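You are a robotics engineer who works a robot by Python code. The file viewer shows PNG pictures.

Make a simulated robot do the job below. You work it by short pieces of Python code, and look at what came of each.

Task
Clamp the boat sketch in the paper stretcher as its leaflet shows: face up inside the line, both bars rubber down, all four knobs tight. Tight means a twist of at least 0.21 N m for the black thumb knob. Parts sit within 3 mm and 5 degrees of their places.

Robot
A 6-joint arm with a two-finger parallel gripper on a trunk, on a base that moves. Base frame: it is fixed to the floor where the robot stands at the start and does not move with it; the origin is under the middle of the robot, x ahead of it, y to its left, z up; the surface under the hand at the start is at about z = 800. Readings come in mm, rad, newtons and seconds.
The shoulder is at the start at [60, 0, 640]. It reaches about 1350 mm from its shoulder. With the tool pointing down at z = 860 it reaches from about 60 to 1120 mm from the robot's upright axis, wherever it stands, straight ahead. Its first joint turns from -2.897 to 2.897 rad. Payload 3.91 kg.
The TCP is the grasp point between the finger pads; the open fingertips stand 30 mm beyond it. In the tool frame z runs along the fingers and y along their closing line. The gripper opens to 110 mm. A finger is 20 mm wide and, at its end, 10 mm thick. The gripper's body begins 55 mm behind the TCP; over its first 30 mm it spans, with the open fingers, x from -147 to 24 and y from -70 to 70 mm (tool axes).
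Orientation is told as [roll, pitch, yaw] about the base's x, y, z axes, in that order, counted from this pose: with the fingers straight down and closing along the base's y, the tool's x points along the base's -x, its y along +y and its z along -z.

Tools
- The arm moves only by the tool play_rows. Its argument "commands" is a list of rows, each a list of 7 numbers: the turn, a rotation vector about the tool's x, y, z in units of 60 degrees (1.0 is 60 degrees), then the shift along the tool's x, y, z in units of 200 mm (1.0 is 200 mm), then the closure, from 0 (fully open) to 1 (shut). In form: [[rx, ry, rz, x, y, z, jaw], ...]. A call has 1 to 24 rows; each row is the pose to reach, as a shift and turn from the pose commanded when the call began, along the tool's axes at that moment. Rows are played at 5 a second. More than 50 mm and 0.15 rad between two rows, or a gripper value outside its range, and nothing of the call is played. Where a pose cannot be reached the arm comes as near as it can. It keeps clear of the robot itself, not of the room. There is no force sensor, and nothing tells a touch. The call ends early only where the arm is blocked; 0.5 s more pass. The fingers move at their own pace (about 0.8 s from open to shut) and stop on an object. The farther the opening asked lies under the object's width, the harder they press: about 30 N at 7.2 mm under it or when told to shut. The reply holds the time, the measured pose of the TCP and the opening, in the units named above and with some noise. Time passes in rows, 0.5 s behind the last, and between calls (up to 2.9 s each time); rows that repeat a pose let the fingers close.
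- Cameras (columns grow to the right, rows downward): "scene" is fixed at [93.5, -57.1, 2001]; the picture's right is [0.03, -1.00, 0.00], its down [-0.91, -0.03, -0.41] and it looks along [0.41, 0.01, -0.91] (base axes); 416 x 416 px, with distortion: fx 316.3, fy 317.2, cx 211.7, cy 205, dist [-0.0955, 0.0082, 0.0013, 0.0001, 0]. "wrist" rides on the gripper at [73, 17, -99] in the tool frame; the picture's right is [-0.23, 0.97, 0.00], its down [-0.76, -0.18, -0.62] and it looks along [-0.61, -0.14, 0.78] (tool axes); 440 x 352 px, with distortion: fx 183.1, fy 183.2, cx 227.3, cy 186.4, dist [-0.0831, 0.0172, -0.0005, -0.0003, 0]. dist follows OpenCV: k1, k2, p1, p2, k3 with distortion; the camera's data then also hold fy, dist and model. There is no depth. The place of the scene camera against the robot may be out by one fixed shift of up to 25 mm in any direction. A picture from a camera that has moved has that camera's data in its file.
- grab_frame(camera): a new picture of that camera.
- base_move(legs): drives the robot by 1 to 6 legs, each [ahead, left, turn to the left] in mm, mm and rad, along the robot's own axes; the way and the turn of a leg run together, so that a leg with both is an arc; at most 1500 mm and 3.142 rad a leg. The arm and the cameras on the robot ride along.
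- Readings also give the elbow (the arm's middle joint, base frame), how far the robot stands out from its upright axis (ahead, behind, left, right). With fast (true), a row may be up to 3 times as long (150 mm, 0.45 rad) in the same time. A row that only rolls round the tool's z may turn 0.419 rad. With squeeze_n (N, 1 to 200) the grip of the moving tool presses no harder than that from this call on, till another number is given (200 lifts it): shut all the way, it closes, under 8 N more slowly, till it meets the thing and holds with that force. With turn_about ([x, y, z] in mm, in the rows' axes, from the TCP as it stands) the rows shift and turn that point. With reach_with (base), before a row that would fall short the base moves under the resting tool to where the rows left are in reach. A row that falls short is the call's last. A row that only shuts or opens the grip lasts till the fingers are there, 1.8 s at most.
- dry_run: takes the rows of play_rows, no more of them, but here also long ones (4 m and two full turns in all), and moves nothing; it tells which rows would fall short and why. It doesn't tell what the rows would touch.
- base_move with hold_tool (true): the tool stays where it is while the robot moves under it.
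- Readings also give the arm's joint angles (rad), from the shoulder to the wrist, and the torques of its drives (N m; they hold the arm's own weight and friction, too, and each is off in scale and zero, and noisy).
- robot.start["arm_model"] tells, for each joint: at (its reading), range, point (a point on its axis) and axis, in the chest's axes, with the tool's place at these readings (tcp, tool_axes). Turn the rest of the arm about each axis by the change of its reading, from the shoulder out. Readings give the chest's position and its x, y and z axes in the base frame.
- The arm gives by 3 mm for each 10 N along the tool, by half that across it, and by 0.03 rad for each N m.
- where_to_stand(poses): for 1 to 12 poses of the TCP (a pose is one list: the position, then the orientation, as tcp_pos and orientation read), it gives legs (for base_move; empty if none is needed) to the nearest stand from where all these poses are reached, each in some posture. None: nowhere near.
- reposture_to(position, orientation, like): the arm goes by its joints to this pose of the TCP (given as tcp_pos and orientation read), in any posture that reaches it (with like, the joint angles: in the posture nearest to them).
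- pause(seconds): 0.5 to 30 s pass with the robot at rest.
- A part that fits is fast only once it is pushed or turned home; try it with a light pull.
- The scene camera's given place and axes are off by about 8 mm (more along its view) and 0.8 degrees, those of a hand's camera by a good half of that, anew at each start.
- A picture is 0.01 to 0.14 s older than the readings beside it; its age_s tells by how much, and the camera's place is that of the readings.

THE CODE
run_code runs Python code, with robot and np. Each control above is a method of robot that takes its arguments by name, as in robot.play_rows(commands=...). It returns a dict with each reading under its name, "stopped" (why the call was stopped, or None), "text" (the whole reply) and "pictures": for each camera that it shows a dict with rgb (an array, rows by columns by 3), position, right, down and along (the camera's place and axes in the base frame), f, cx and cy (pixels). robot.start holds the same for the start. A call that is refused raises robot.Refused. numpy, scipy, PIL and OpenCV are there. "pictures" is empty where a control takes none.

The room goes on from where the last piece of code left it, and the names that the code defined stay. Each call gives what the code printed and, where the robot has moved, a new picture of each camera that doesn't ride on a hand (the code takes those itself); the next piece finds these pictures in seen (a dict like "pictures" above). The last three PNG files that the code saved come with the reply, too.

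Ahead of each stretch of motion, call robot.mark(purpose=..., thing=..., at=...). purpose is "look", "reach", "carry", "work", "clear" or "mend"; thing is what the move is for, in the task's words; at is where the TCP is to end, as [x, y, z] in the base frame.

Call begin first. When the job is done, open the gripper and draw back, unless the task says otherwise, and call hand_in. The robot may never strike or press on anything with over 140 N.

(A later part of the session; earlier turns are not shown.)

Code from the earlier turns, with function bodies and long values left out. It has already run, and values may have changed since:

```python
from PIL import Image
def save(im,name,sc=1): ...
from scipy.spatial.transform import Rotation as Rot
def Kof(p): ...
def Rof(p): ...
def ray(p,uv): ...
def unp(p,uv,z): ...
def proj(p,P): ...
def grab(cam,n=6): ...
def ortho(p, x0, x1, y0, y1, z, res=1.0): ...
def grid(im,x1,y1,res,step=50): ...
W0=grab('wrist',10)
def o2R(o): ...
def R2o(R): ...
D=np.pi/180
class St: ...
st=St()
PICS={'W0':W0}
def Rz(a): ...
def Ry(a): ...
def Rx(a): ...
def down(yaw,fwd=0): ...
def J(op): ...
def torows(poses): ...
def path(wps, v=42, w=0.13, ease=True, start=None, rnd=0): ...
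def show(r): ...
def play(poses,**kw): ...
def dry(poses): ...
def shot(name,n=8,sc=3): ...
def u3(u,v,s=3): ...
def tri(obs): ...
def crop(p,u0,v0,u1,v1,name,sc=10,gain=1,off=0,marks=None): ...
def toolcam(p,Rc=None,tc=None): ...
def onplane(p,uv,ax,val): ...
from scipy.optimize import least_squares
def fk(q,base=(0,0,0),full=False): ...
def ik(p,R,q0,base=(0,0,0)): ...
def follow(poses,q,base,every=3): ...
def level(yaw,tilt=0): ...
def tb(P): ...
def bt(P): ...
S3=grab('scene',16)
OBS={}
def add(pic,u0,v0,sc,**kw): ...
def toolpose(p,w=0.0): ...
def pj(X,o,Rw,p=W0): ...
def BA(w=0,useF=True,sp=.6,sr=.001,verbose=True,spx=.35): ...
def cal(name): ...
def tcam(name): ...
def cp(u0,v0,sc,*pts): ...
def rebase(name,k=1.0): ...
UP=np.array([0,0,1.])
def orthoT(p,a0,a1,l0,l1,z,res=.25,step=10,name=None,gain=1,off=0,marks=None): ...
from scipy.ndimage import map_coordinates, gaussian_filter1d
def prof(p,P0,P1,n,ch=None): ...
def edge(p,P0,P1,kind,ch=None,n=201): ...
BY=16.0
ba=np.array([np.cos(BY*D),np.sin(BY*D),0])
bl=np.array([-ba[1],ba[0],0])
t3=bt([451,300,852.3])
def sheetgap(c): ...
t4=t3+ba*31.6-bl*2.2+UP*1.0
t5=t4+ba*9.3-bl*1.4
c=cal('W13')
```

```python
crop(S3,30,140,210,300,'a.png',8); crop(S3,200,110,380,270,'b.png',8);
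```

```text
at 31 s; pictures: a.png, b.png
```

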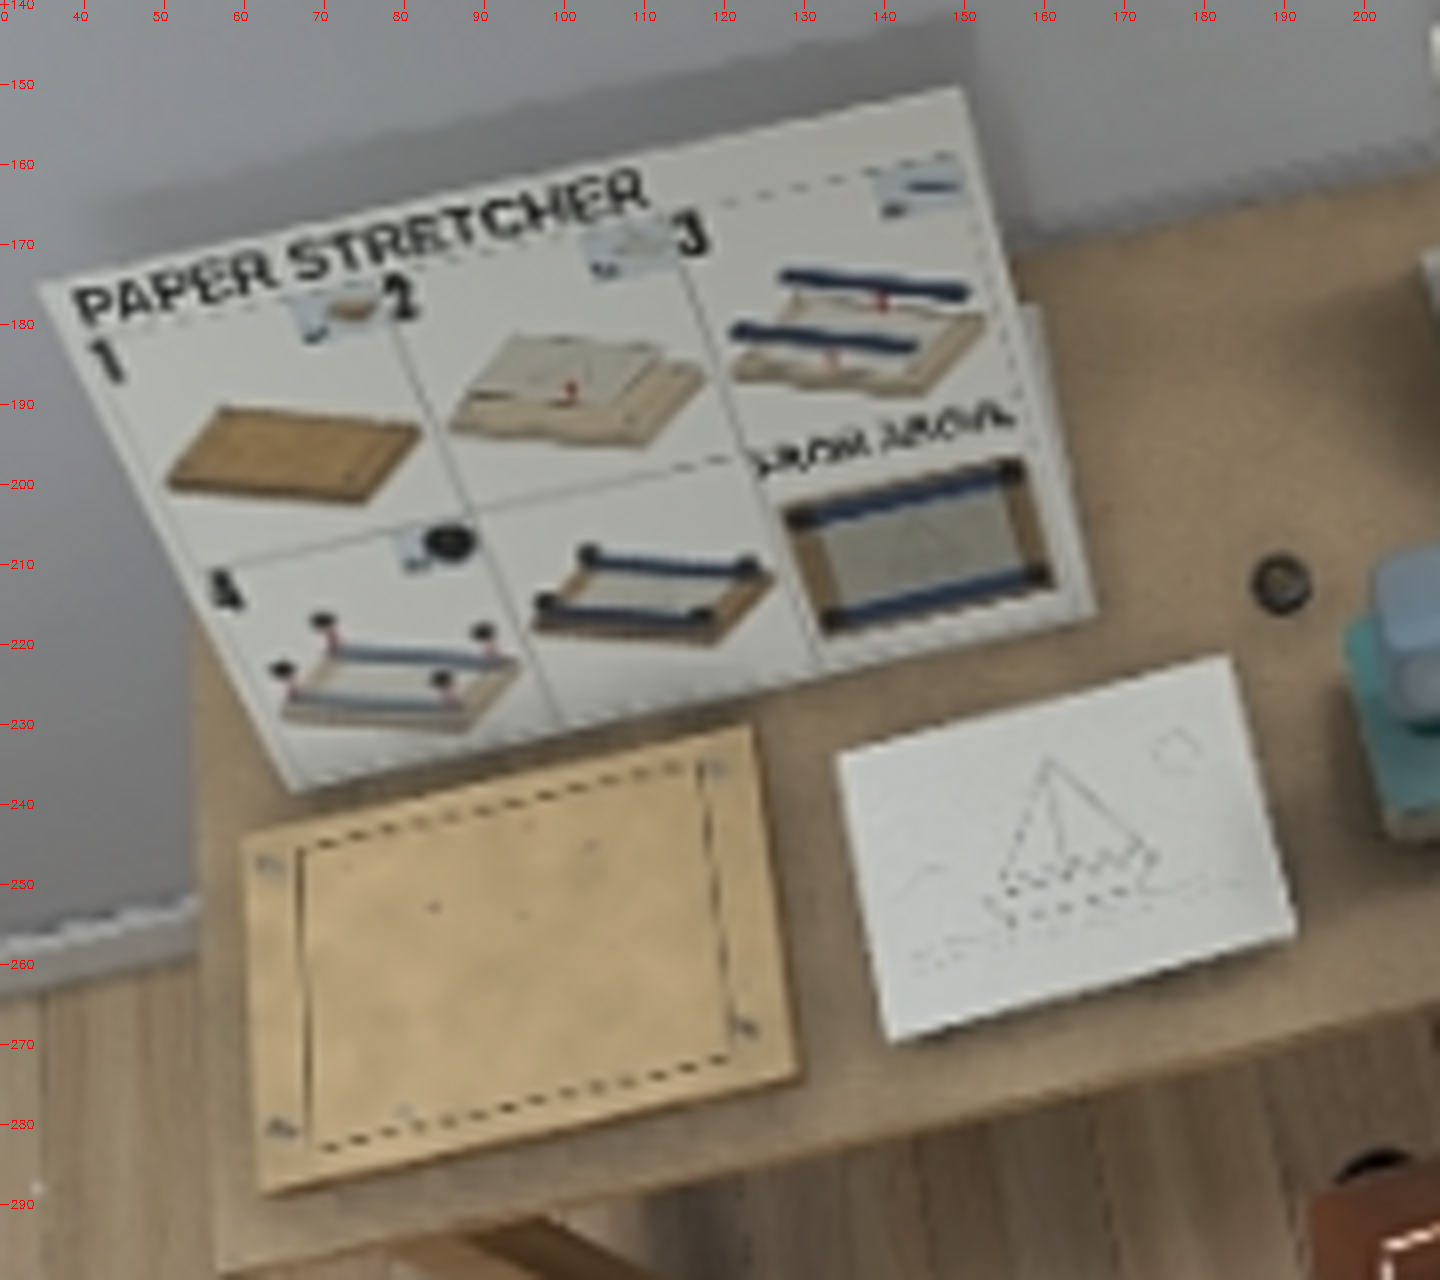

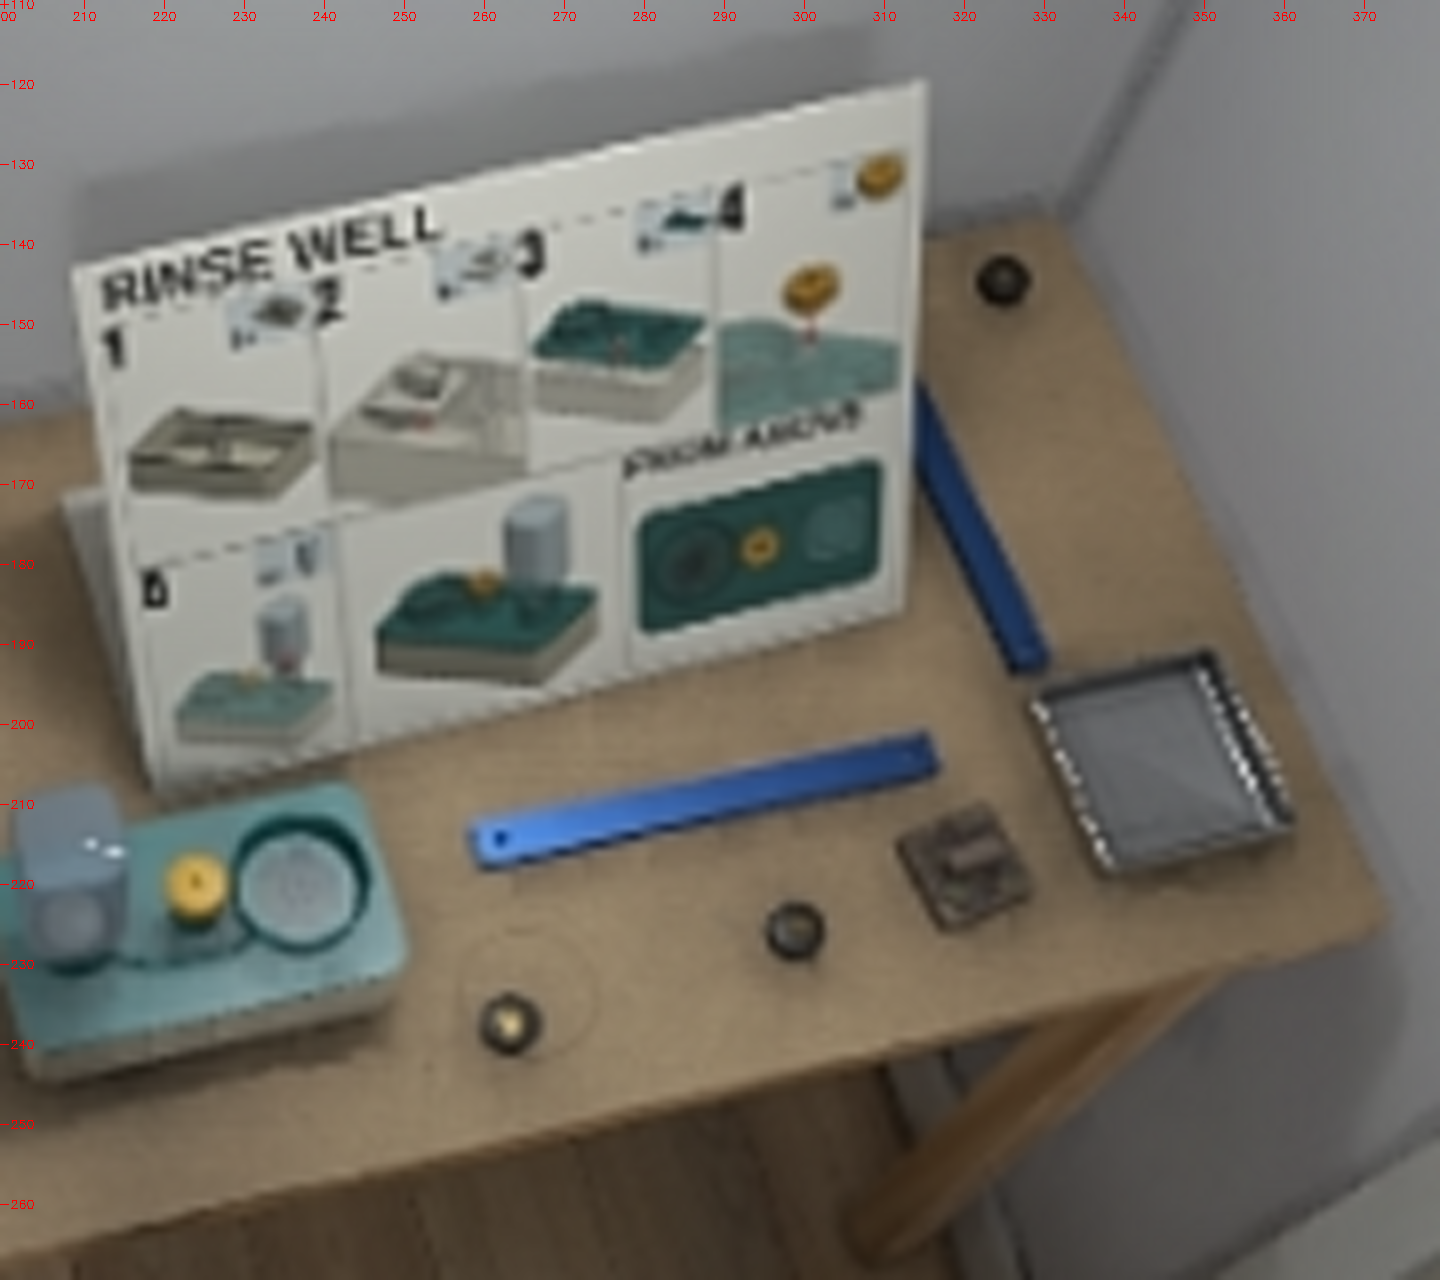

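```python
add('W0',90,0,4,kn3=(532,598),b1R=(465,757))
add('W1',0,0,3,kn3=(270,571))
CAL=BA(0.3,verbose=False)
SO={}
for k,v in dict(A=(1039,575),B=(1011,471),C=(798,518),Dd=(828,621),ar3=(571,391),ar2=(881,301),k4ur=(483,632),k4ul=(322,621),k4ll=(282,669),k4lr=(442,679),k4in=(448,542),sNR=(1299,932),sNL=(890,1044),sFL=(836,753),sFR=(1228,654),bFR=(752,723),bNR=(801,1072)).items(): SO[k]=cp(30,140,8,v)[0]
for k,v in dict(yel=(196,882),kn2=(510,1023),kn3=(796,928)).items(): SO[k]=cp(200,110,8,v)[0]
XS=np.array([CAL['X'][k] for k in SO]); US=np.array(list(SO.values()))
def fs(x): return np.r_[(pj(XS,S3['position']+x[:3],Rot.from_rotvec(x[3:]/1000).as_matrix()@Rof(S3),S3)-US).ravel()/.3,x[:3]/20,x[3:]/15]
s=least_squares(fs,np.zeros(6),loss='soft_l1'); print(s.x,(s.fun[:-6]*.3).round(1))
def scal(p):
    q=dict(p); q['position']=S3['position']+sx[:3]; q['right'],q['down'],q['along']=(Rot.from_rotvec(sx[3:]/1000).as_matrix()@Rof(S3)).T; return q
sx=s.x.copy(); SC=scal(S3)
def sb(z,*pts): return tb(unp(SC,cp(200,110,8,*pts),z))
print('knobs',sb(818,(510,1023),(796,930),(1003,280)),tb(unp(SC,cp(30,140,8,(1281,583)),818)),tb(CAL['X']['kn2']),tb(CAL['X']['kn3']))
print('bar1',sb(810,(501,838),(907,757)),'W0',tb(unp(cal('W0'),[OBS['b1R']['W0']],810)))
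print('bar2',sb(810,(1027,657),(1050,660),(1012,672),(922,378),(915,455)))
print('table corners',sb(801,(1050,210),(1392,915)))
print('leaflet bottom',sb(801,(905,608),(158,792),(63,495)))
for z in (1030,1050,1070): print('leaflet top',sb(z,(927,79),(72,268)))
print('ltr',tb(tri([(SC,cp(30,140,8,(960,86))[0]),(cal('W5'),OBS['ltr']['W5'])])[0]))
print('tray',sb(820,(1032,692),(1213,650),(1295,822),(1108,872)))
print('stamp',sb(815,(895,845),(985,803),(1032,882),(945,930)))
print('well',sb(850,(0,860),(350,780),(408,965),(35,1055)),'bottle',sb(960,(20,800),(110,785),(125,870),(30,890)))
orthoT(SC,340,900,-900,-80,810,.6,50,'a.png');
```

```text
w 0.3 cost 30.0 mount [ 7.82  4.22 -7.32 -3.74 -3.47 -3.32] sd [0.55 0.29 0.73 1.27 1.71 1.37] finger [-2.92 -0.55  0.92]
[ 6.36 -6.94  6.31  6.62 -4.3  12.32] [-0.   0.   0.2  0.8  0.2  0.3  0.6 -0.3  0.1 -0.2 -0.   0.6  0.  -0.   0.1 -0.  -0.1  0.  -0.2 -0.  -0.1  0.1  0.  -0.1 -0.2 -0.4 -0.2 -0.1 -0.2
 -0.9 -0.2  0.2 -0.4  0.   0.3  0.3  0.2 -0.3 -0.  -0.1]
knobs [[ 426.92 -367.45  818.  ]
 [ 441.46 -522.64  818.  ]
 [ 790.87 -773.25  818.  ]] [[ 596.93 -104.1   818.  ]] [ 427.48 -368.04  819.41] [ 442.92 -523.1   817.6 ]
bar1 [[ 525.98 -393.08  810.  ]
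 [ 522.35 -615.    810.  ]] W0 [[ 524.01 -617.43  810.  ]]
bar2 [[ 563.43 -699.62  810.  ]
 [ 558.98 -711.28  810.  ]
 [ 556.8  -688.27  810.  ]
 [ 742.42 -706.77  810.  ]
 [ 695.44 -684.62  810.  ]]
table corners [[ 842.35 -830.03  801.  ]
 [ 382.98 -840.03  801.  ]]
leaflet bottom [[ 609.89 -649.17  801.  ]
 [ 594.06 -228.19  801.  ]
 [ 779.38 -218.08  801.  ]]
leaflet top [[ 784.88 -659.28 1030.  ]
 [ 765.48 -223.73 1030.  ]]
leaflet top [[ 770.44 -647.59 1050.  ]
 [ 751.44 -220.96 1050.  ]]
leaflet top [[ 756.   -635.9  1070.  ]
 [ 737.4  -218.18 1070.  ]]
ltr [ 756.68   -6.11 1067.61]
tray [[ 539.37 -689.45  820.  ]
 [ 541.04 -795.9   820.  ]
 [ 438.   -798.85  820.  ]
 [ 434.3  -690.48  820.  ]]
stamp [[ 474.95 -589.33  815.  ]
 [ 486.61 -643.85  815.  ]
 [ 439.6  -651.94  815.  ]
 [ 425.13 -598.39  815.  ]]
well [[ 554.85 -137.99  850.  ]
 [ 558.15 -317.83  850.  ]
 [ 457.06 -319.88  850.  ]
 [ 452.8  -133.79  850.  ]] bottle [[ 536.25 -148.03  960.  ]
 [ 534.42 -189.32  960.  ]
 [ 492.57 -186.68  960.  ]
 [ 492.63 -143.33  960.  ]]
at 31 s; pictures: a.png
```

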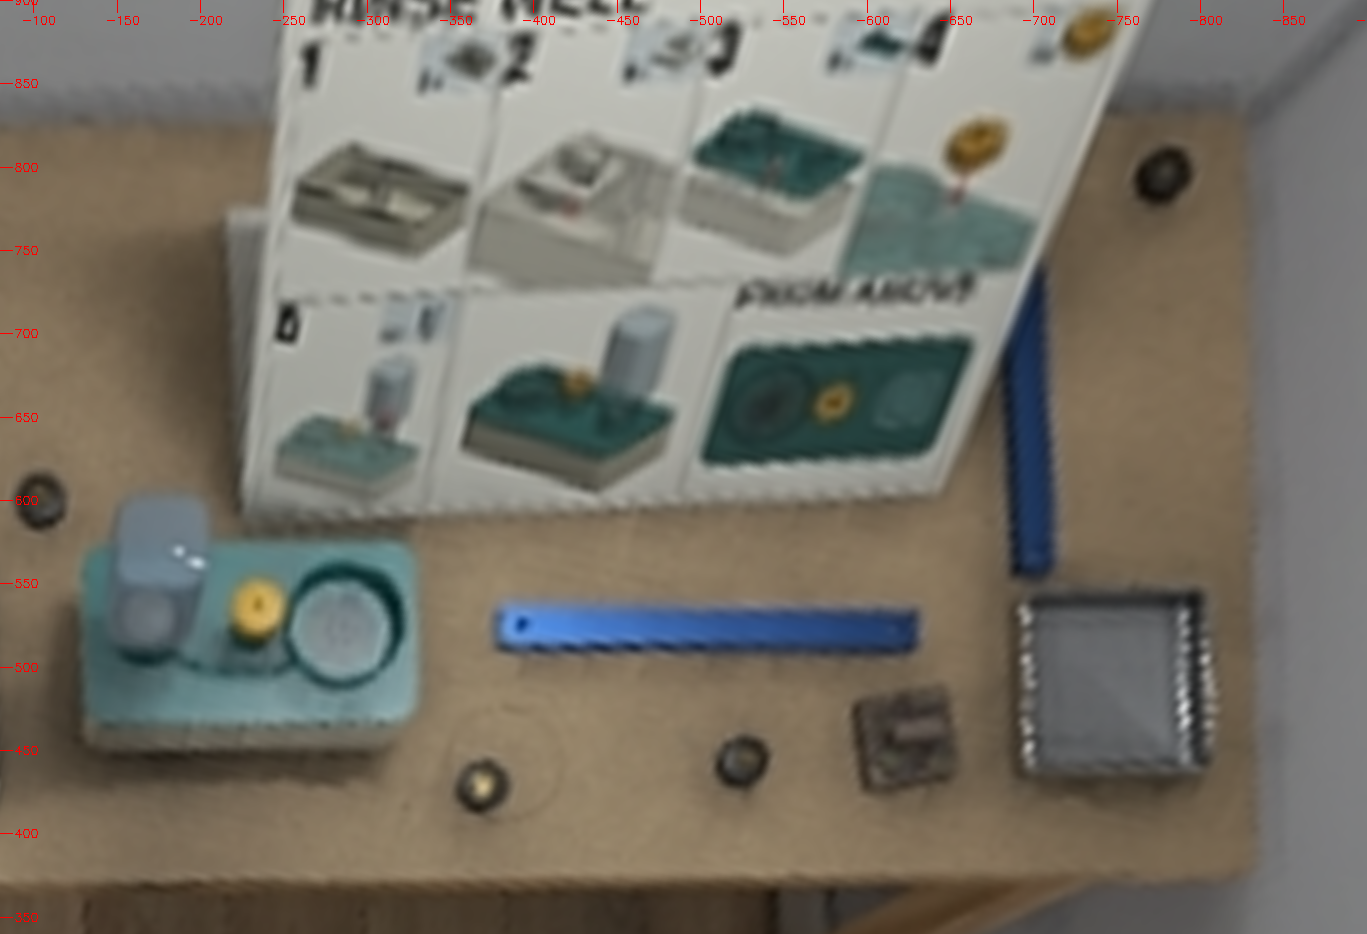

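```python
robot.mark(purpose='clear',thing='boat sketch',at=list(bt([470,300,935])))
P=path([(t5+ba*.5+UP*1.5,st.R,J(44),2),(t5+ba*.5+UP*14,st.R,J(44),12),(bt([470,296,935]),down(106),J(44),35)],ease=False)
play(P); shot('W14'); c=cal('W14'); print(tb(c['T']),R2o(c['RT'])/D)
orthoT(c,380,600,150,450,824.3,.2,20,'b.png');
```

```text
t 31.9 tcp [375.1, 410.8, 933.9] o [0.001, -0.003, 1.845] open 44.2 stop None | err [-0.14  1.27 -1.1 ] [ 0.15  0.1  -0.29] 
   q [-1.011, 0.429, 0.0, 1.257, 0.0, 1.45, -0.834] tq [0.62, -48.33, -0.7, -20.93, 0.35, -0.18, -0.23]
[470.31 296.69 933.79] [  0.04  -0.14 105.78]
at 32 s; pictures: scene, W14.png, b.png
```

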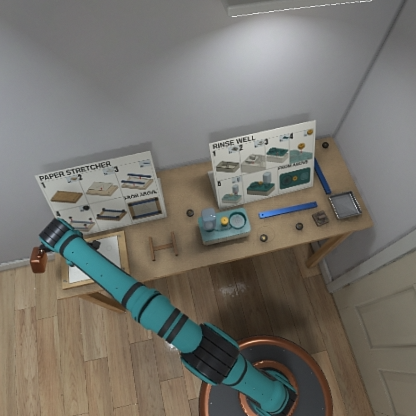

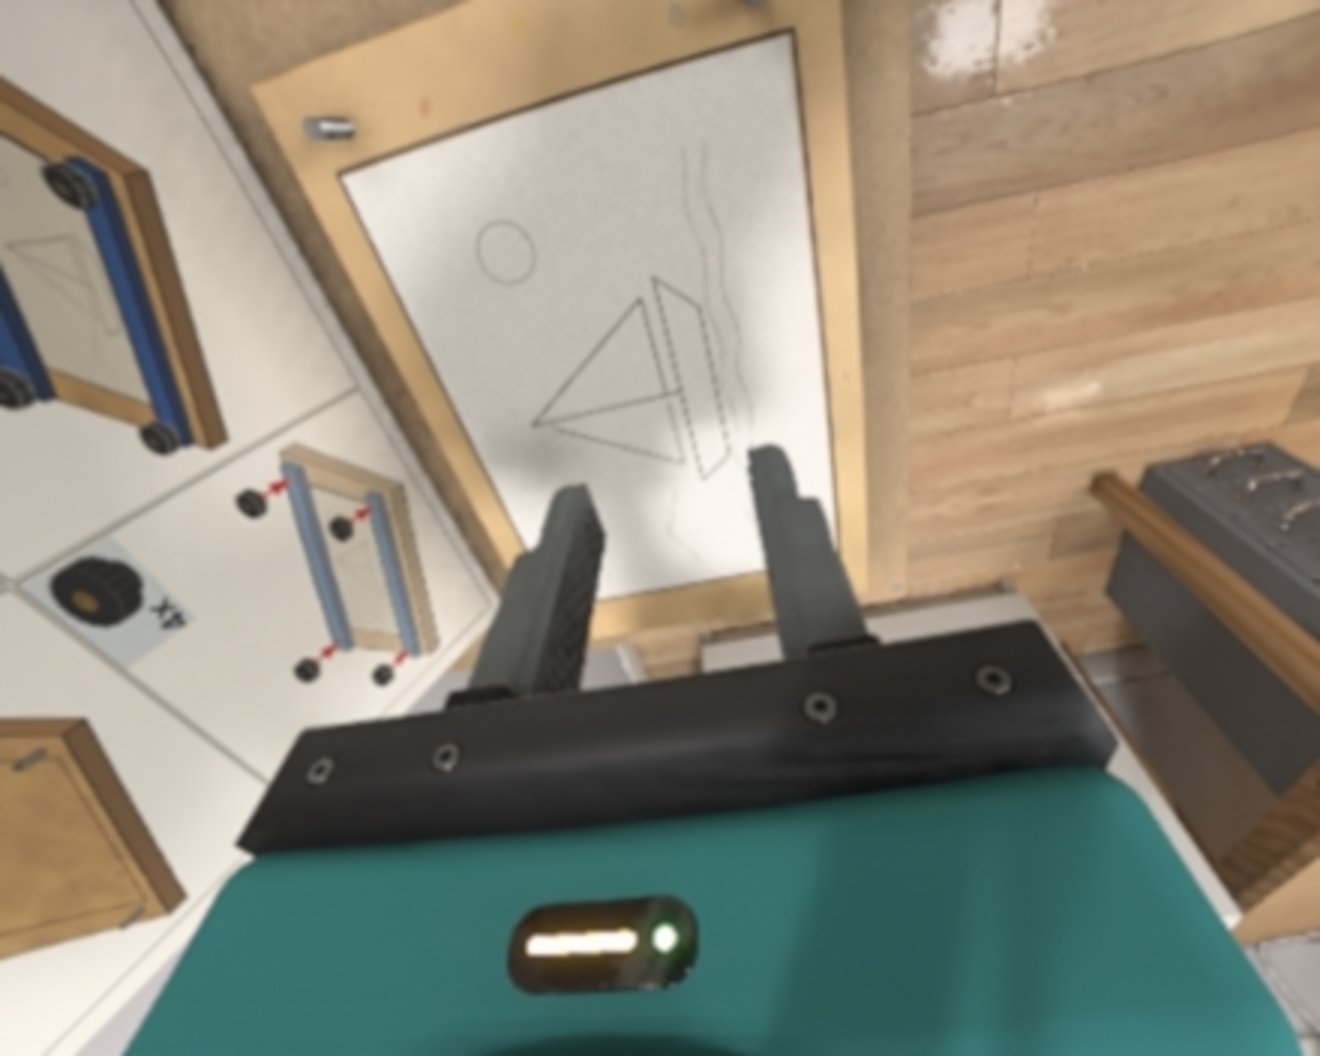

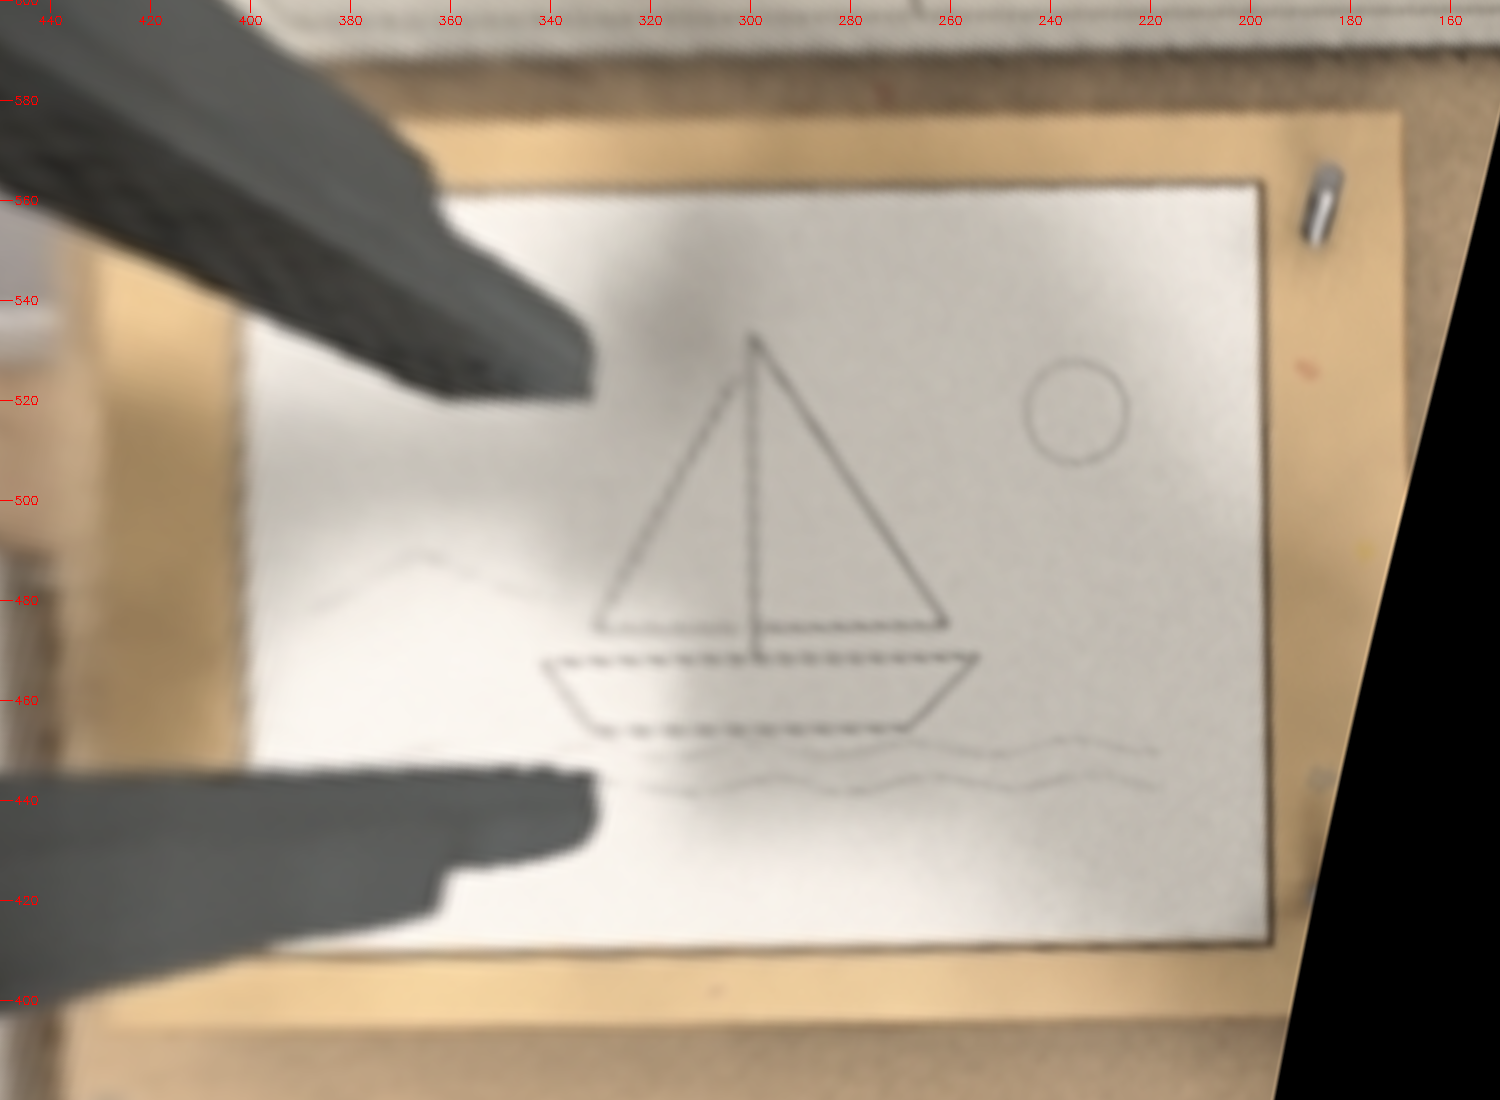

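```python
add('W14',0,0,3,lFR=(340,175),lNR=(793,31),bFR=(251,91),tFR=(312,128),k4ur=(251,503),k4lr=(341,528),k4ul=(307,670),k4ll=(383,675),k4in=(97,591))
robot.mark(purpose='reach',thing='first bar',at=list(bt([524,-529,832])))
P=path([(bt([385,20,935]),down(105.5),J(44)),(bt([385,-330,935]),down(105),J(44)),(bt([524,-529,872]),down(104.5),J(44))],v=47,rnd=1.5)
print(len(P)); dry(P)
play(P); shot('W15'); c=cal('W15'); print(tb(c['T']),R2o(c['RT'])/D)
orthoT(c,440,620,-680,-370,810,.2,20,'b.png');
```

```text
20
every row is in reach
t 37.2 tcp [646.5, -371.7, 870.0] o [0.003, 0.0, 1.831] open 44.2 stop None | err [ 1.48  0.28 -2.  ] [-0.04  0.17  0.41] 
   q [0.096, 0.236, 0.0, 1.651, 0.0, 1.255, -1.925] tq [0.09, -38.04, -0.67, -20.03, 0.3, -0.15, -0.16]
[ 525.98 -529.72  870.17] [  0.24  -0.07 104.85]
at 37 s; pictures: scene, W15.png, b.png
```

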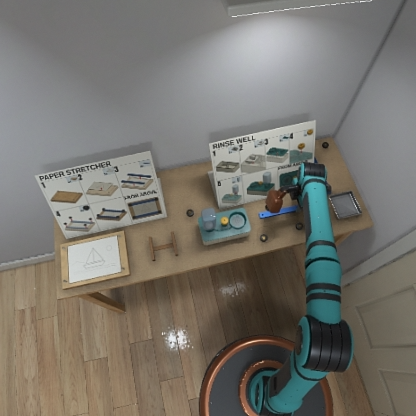

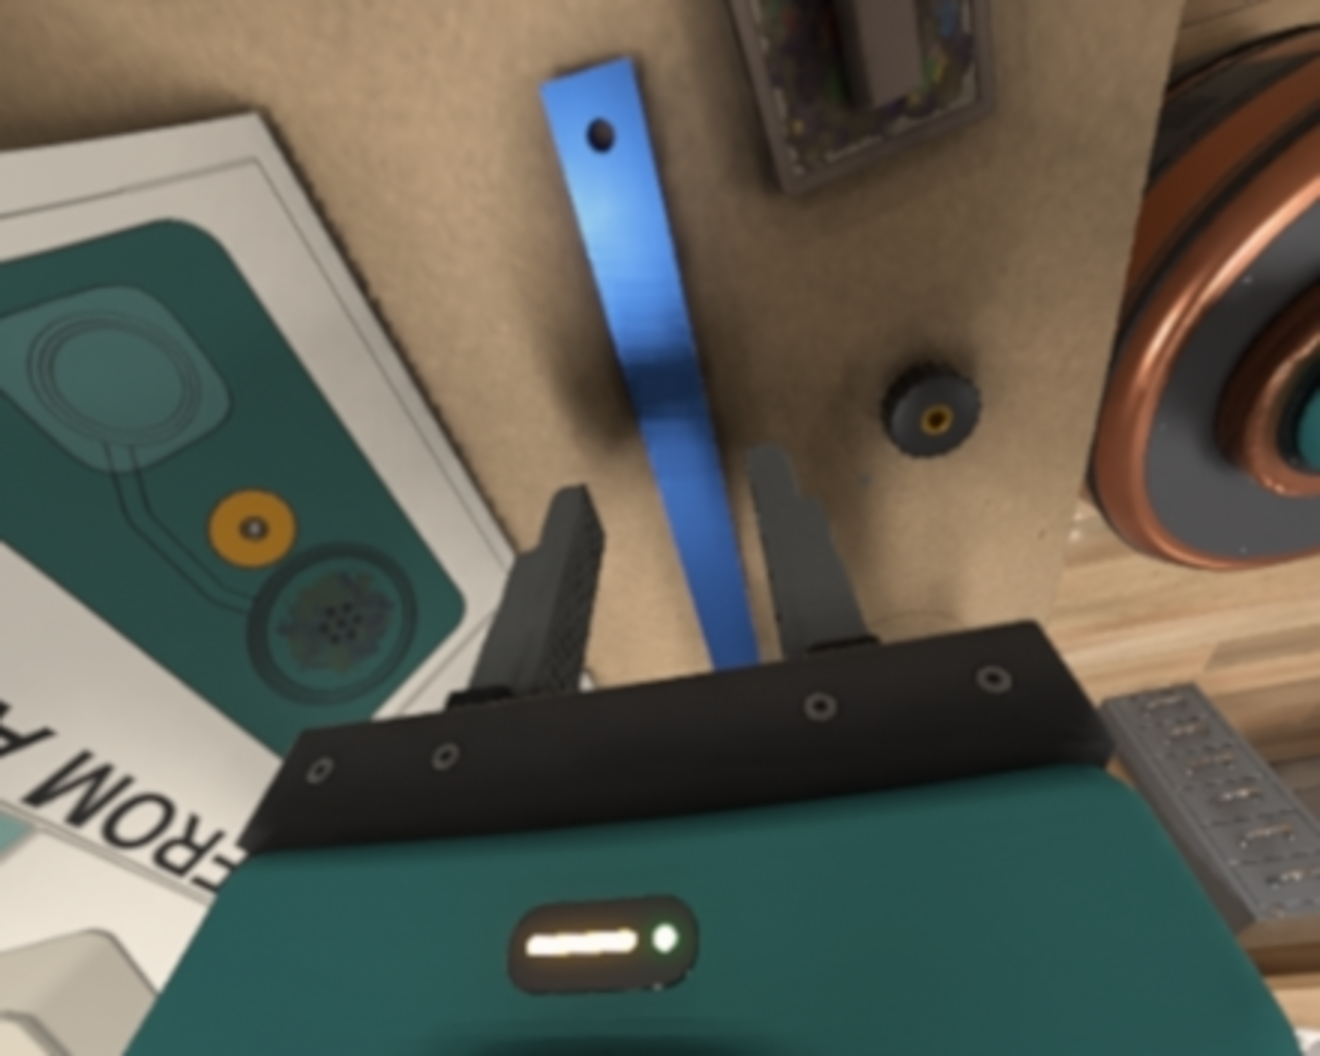

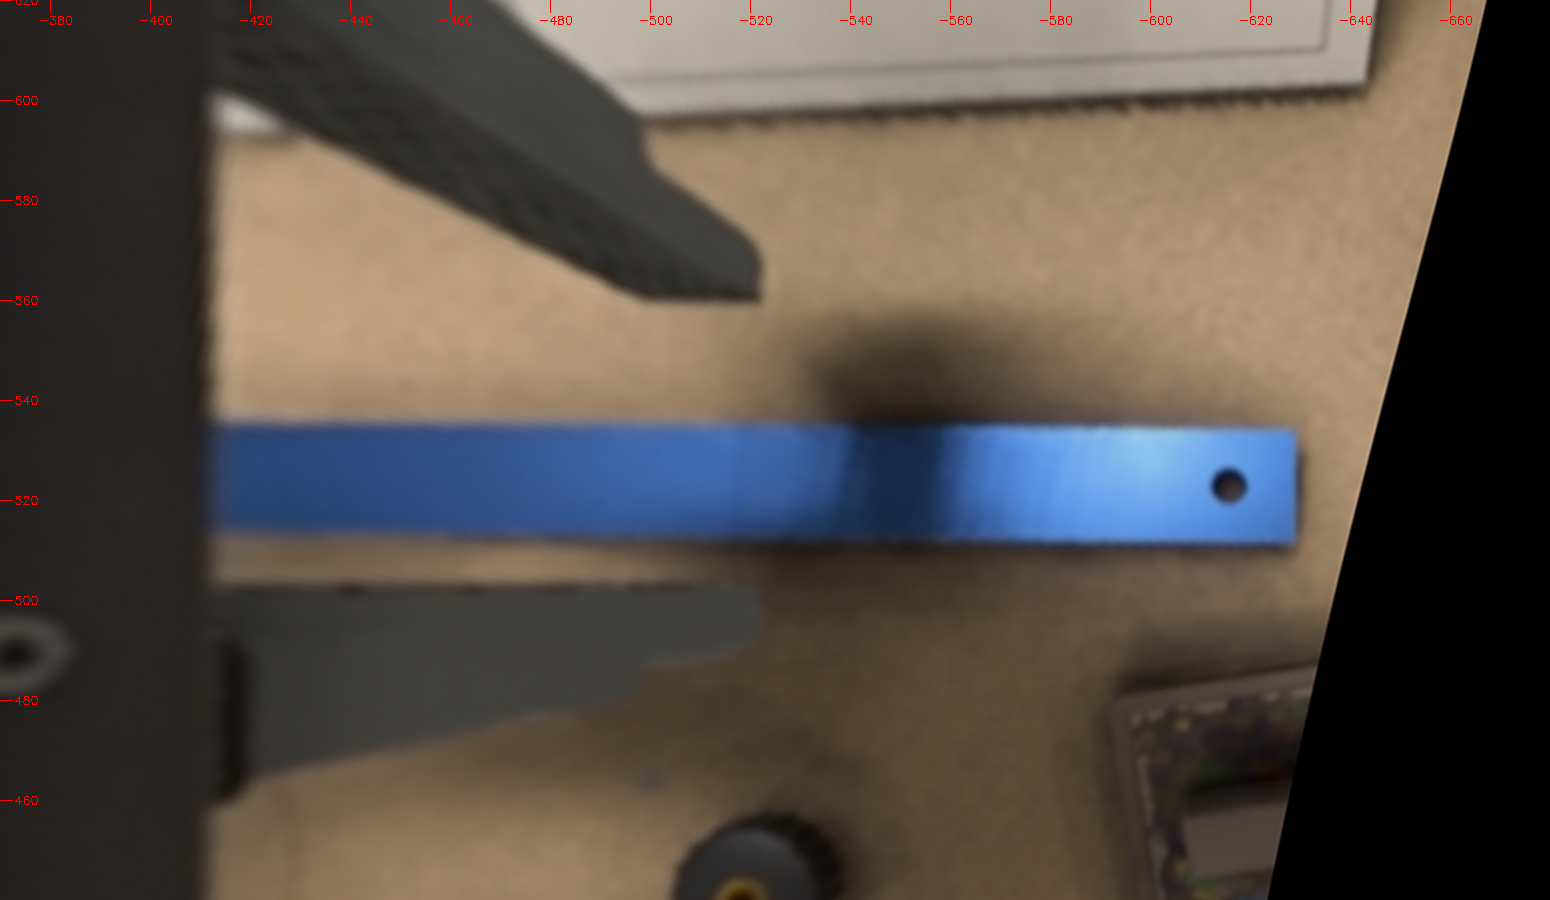

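```python
def blob(p,uv,r=4,sign=-1,ch=(0,0,1)):
    g=((p['rgb']/255.)**2.2)@np.array(ch,float); uv=np.array(uv,float)
    for it in range(4):
        u,v=np.meshgrid(np.arange(-r,r+.01,.25),np.arange(-r,r+.01,.25)); m=u*u+v*v<=r*r
        val=map_coordinates(g,[v+uv[1],u+uv[0]],order=1); ring=m&(u*u+v*v>(r-.7)**2)
        A=np.c_[np.ones(ring.sum()),u[ring],v[ring]]; k=np.linalg.lstsq(A,val[ring],rcond=None)[0]; bg=k[0]+k[1]*u+k[2]*v
        w=(sign*(val-bg)/bg).clip(0); w=np.minimum(w,.7*w[m].max())*m
        uv=uv+np.array([(w*u).sum(),(w*v).sum()])/w.sum()
    return uv
h=blob(PICS['W15'],u3(600,135),9); print(h)
OBS['b1R']['W15']=h; OBS['b1R']['W0']=blob(W0,OBS['b1R']['W0'],3); add('W15',0,0,3,kn3=(936,418))
CAL=BA(0.3,verbose=False); print(tb(CAL['X']['b1R']),tb(CAL['X']['kn3']))
c=cal('W15')
for z in (807,809,811):
    ls=(-450,-500,-570,-600,-622)
    f_=np.array([edge(c,[529,l,z],[541,l,z],'down',[-1,0,1])[0] for l in ls]); n_=np.array([edge(c,[506,l,z],[518,l,z],'up',[-1,0,1])[0] for l in ls])
    print(z,(f_+n_)/2,f_-n_,np.polyfit(ls,(f_+n_)/2,1)[0]/D,tb(unp(c,[h],z)))
crop(PICS['W15'],170,10,340,170,'a.png',8,gain=1.6);
```

```text
[199.8   44.83]
w 0.3 cost 37.1 mount [ 7.61  4.21 -7.55 -3.79 -2.36 -3.04] sd [0.5  0.28 0.69 1.19 1.52 1.21] finger [-3.16 -0.56  0.89]
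[ 522.67 -615.53  813.07] [ 442.62 -523.01  817.76]
807 [525.21 524.76 523.92 523.41 523.29] [23.54 22.64 22.52 22.46 22.46] 0.6692269152156222 [[ 523.31 -615.75  807.  ]]
809 [524.85 524.61 523.71 523.23 523.11] [23.3  22.22 22.22 22.22 22.22] 0.6257437100667883 [[ 523.09 -615.68  809.  ]]
811 [524.61 524.31 523.47 523.02 522.9 ] [23.06 21.86 21.98 21.92 21.92] 0.6071939953415484 [[ 522.87 -615.62  811.  ]]
at 37 s; pictures: a.png
```

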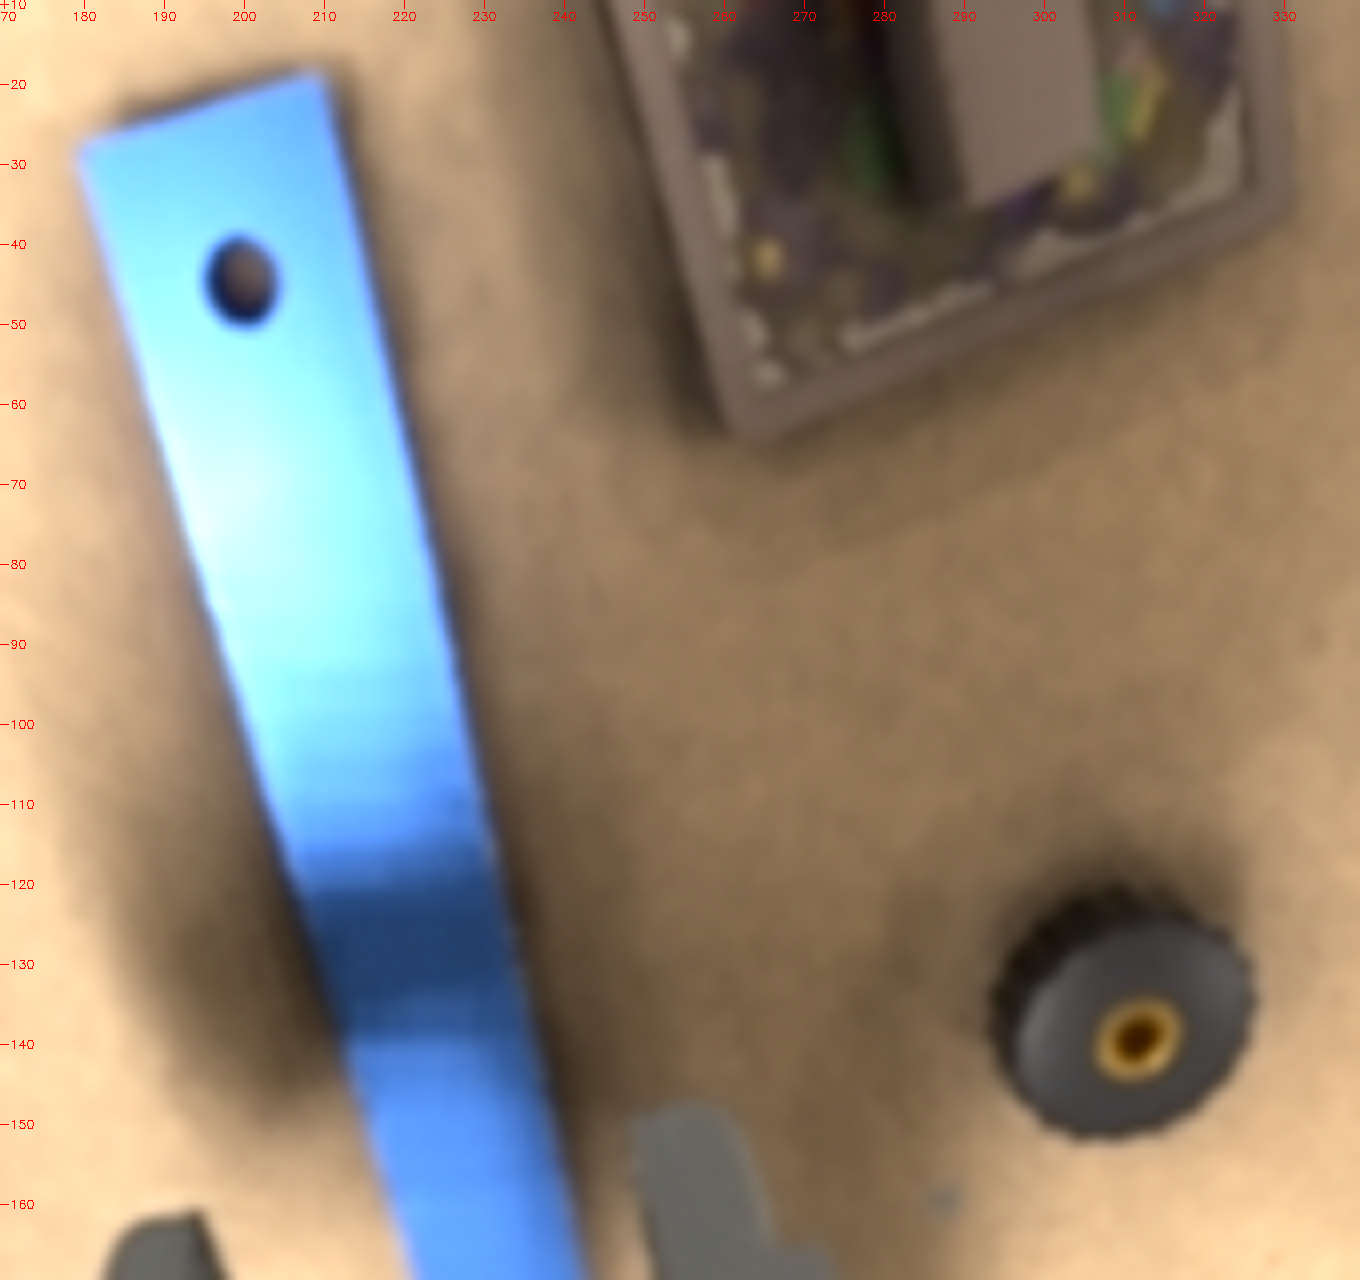

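```python
g=bt([522.0,-527.3,834]); Rg=down(104.35)
P=path([(g+UP*8,Rg,J(36),20),(g,Rg,J(32),6)])+[(g,Rg,1.0)]
play(P); shot('W16',sc=0); c=cal('W16'); print(tb(c['T']),R2o(c['RT'])/D)
crop(PICS['W16'],130,0,330,230,'a.png',6,gain=1.4);
```

```text
t 38.9 tcp [642.9, -369.7, 832.9] o [0.001, -0.001, 1.822] open 21.6 stop None | err [ 0.26  1.17 -1.1 ] [0.04 0.07 0.04] 
   q [0.093, 0.246, 0.0, 1.709, 0.002, 1.185, -1.915] tq [0.51, -38.98, -1.25, -20.12, 0.39, 0.03, -0.34]
[ 523.74 -525.97  832.48] [  0.15  -0.04 104.43]
at 39 s; pictures: scene, a.png
```

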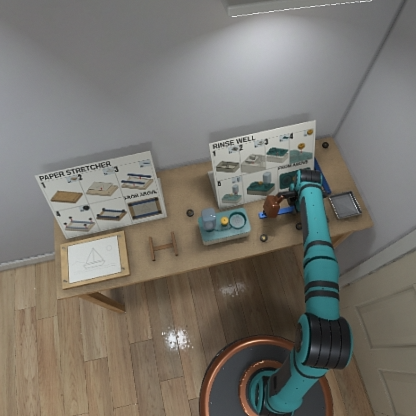

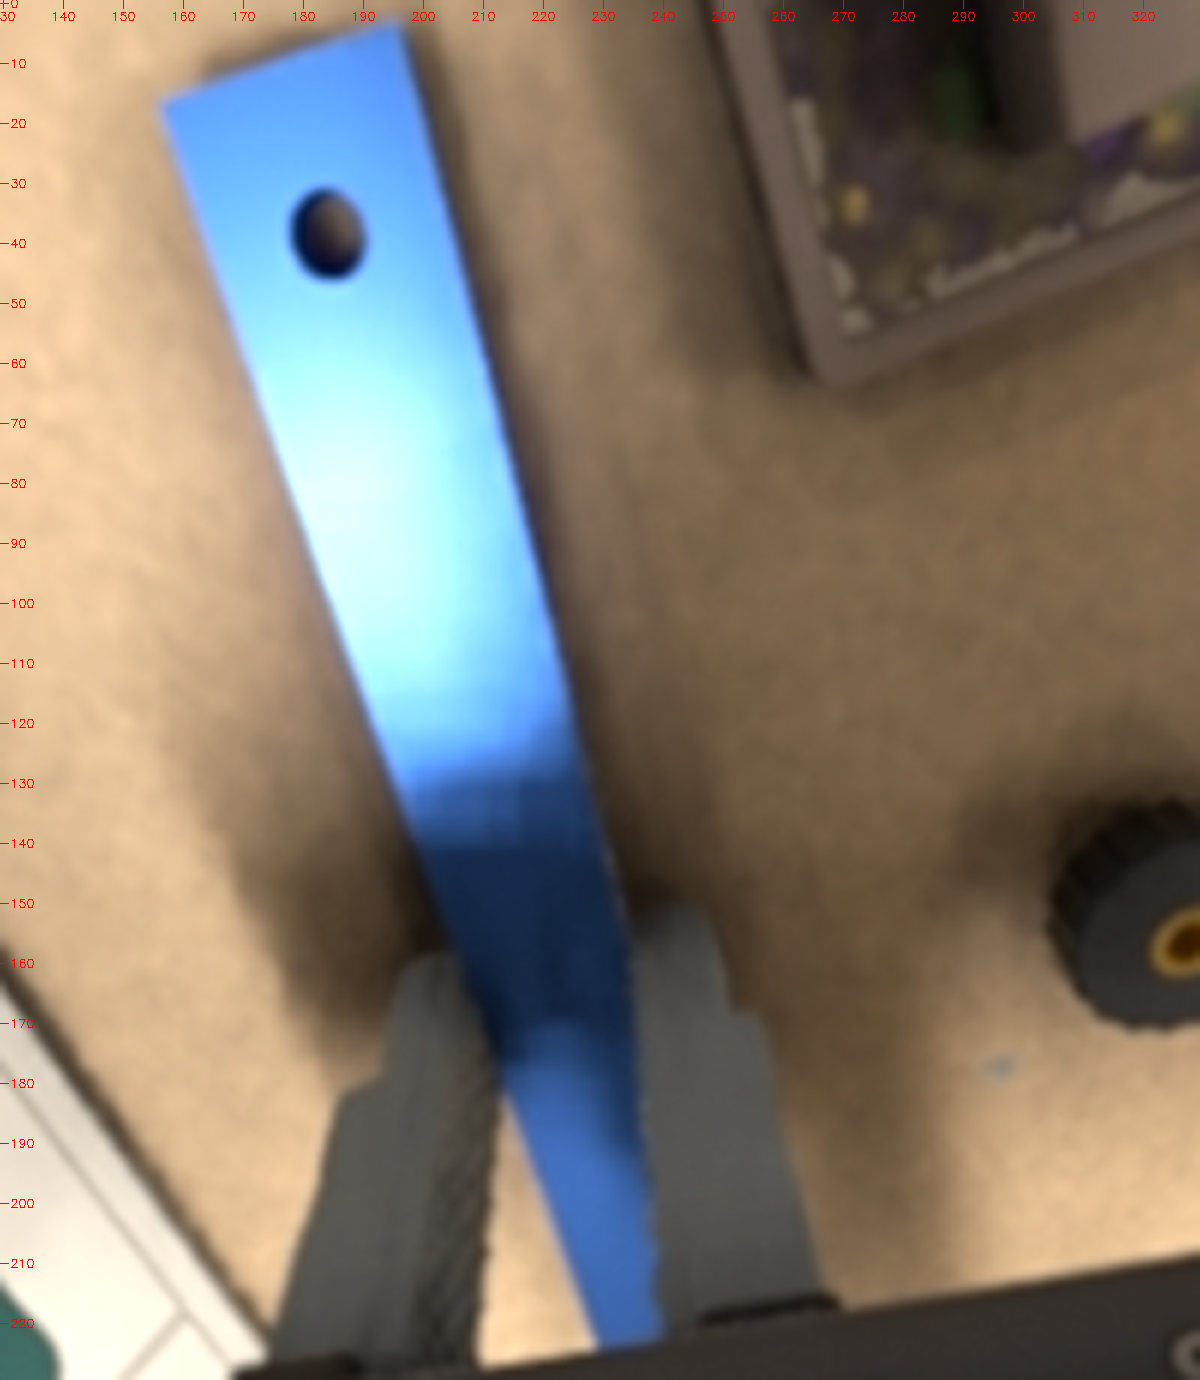

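```python
for k in('tFR','tFL','tNR','uNR','lFR','lNR','bFR'): print(k,tb(CAL['X'][k]))
def cyl(a,l,z0,z1,r,n=12):
    t=np.linspace(0,2*np.pi,n,endpoint=False)
    return bt(np.r_[np.c_[a+r*np.cos(t),l+r*np.sin(t),np.full(n,z0)],np.c_[a+r*np.cos(t),l+r*np.sin(t),np.full(n,z1)]])
ims=[]
for k in('W10','W12','W13','W14'):
    c=cal(k); m=proj(c,cyl(553.5,186.5,824.3,845.5,2.75)); u,v=m.mean(0).round().astype(int)
    u=max(u,25); ims.append(crop(c,u-25,v-15,u+25,v+15,None,15,marks=m))
Image.fromarray(np.vstack([np.hstack(ims[:2]),np.hstack(ims[2:])])).save('a.png')
c=cal('W2'); ims=[]
for a,l in((553.5,186.5),(420.5,184.9),(550.7,412.5),(417.7,410.9)):
    m=proj(c,cyl(a,l,824.3,845.5,2.75)); u,v=m.mean(0).round().astype(int); u=min(u,425); ims.append(crop(c,u-15,v-15,u+15,v+15,None,13,marks=m))
r1_=np.hstack(ims); c=cal('W8'); ims=[]
for a,l in((553.5,186.5),(550.7,412.5),(417.7,410.9)):
    m=proj(c,cyl(a,l,824.3,845.5,2.75)); u,v=m.mean(0).round().astype(int); v=max(v,15); ims.append(crop(c,u-15,v-15,u+15,v+15,None,13,marks=m))
c=cal('W4'); m=proj(c,cyl(420.5,184.9,824.3,845.5,2.75)); u,v=m.mean(0).round().astype(int); ims.append(crop(c,u-15,v-15,u+15,v+15,None,13,marks=m))
Image.fromarray(np.vstack([r1_,np.hstack(ims)])).save('b.png')
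```

```text
tFR [553.98 187.18 845.06]
tFL [554.39 415.17 844.12]
tNR [421.78 185.79 845.69]
uNR [418.8  185.59 827.62]
lFR [562.96 198.11 824.69]
lNR [411.84 196.6  825.75]
bFR [577.18 170.21 825.38]
at 39 s; pictures: a.png, b.png
```

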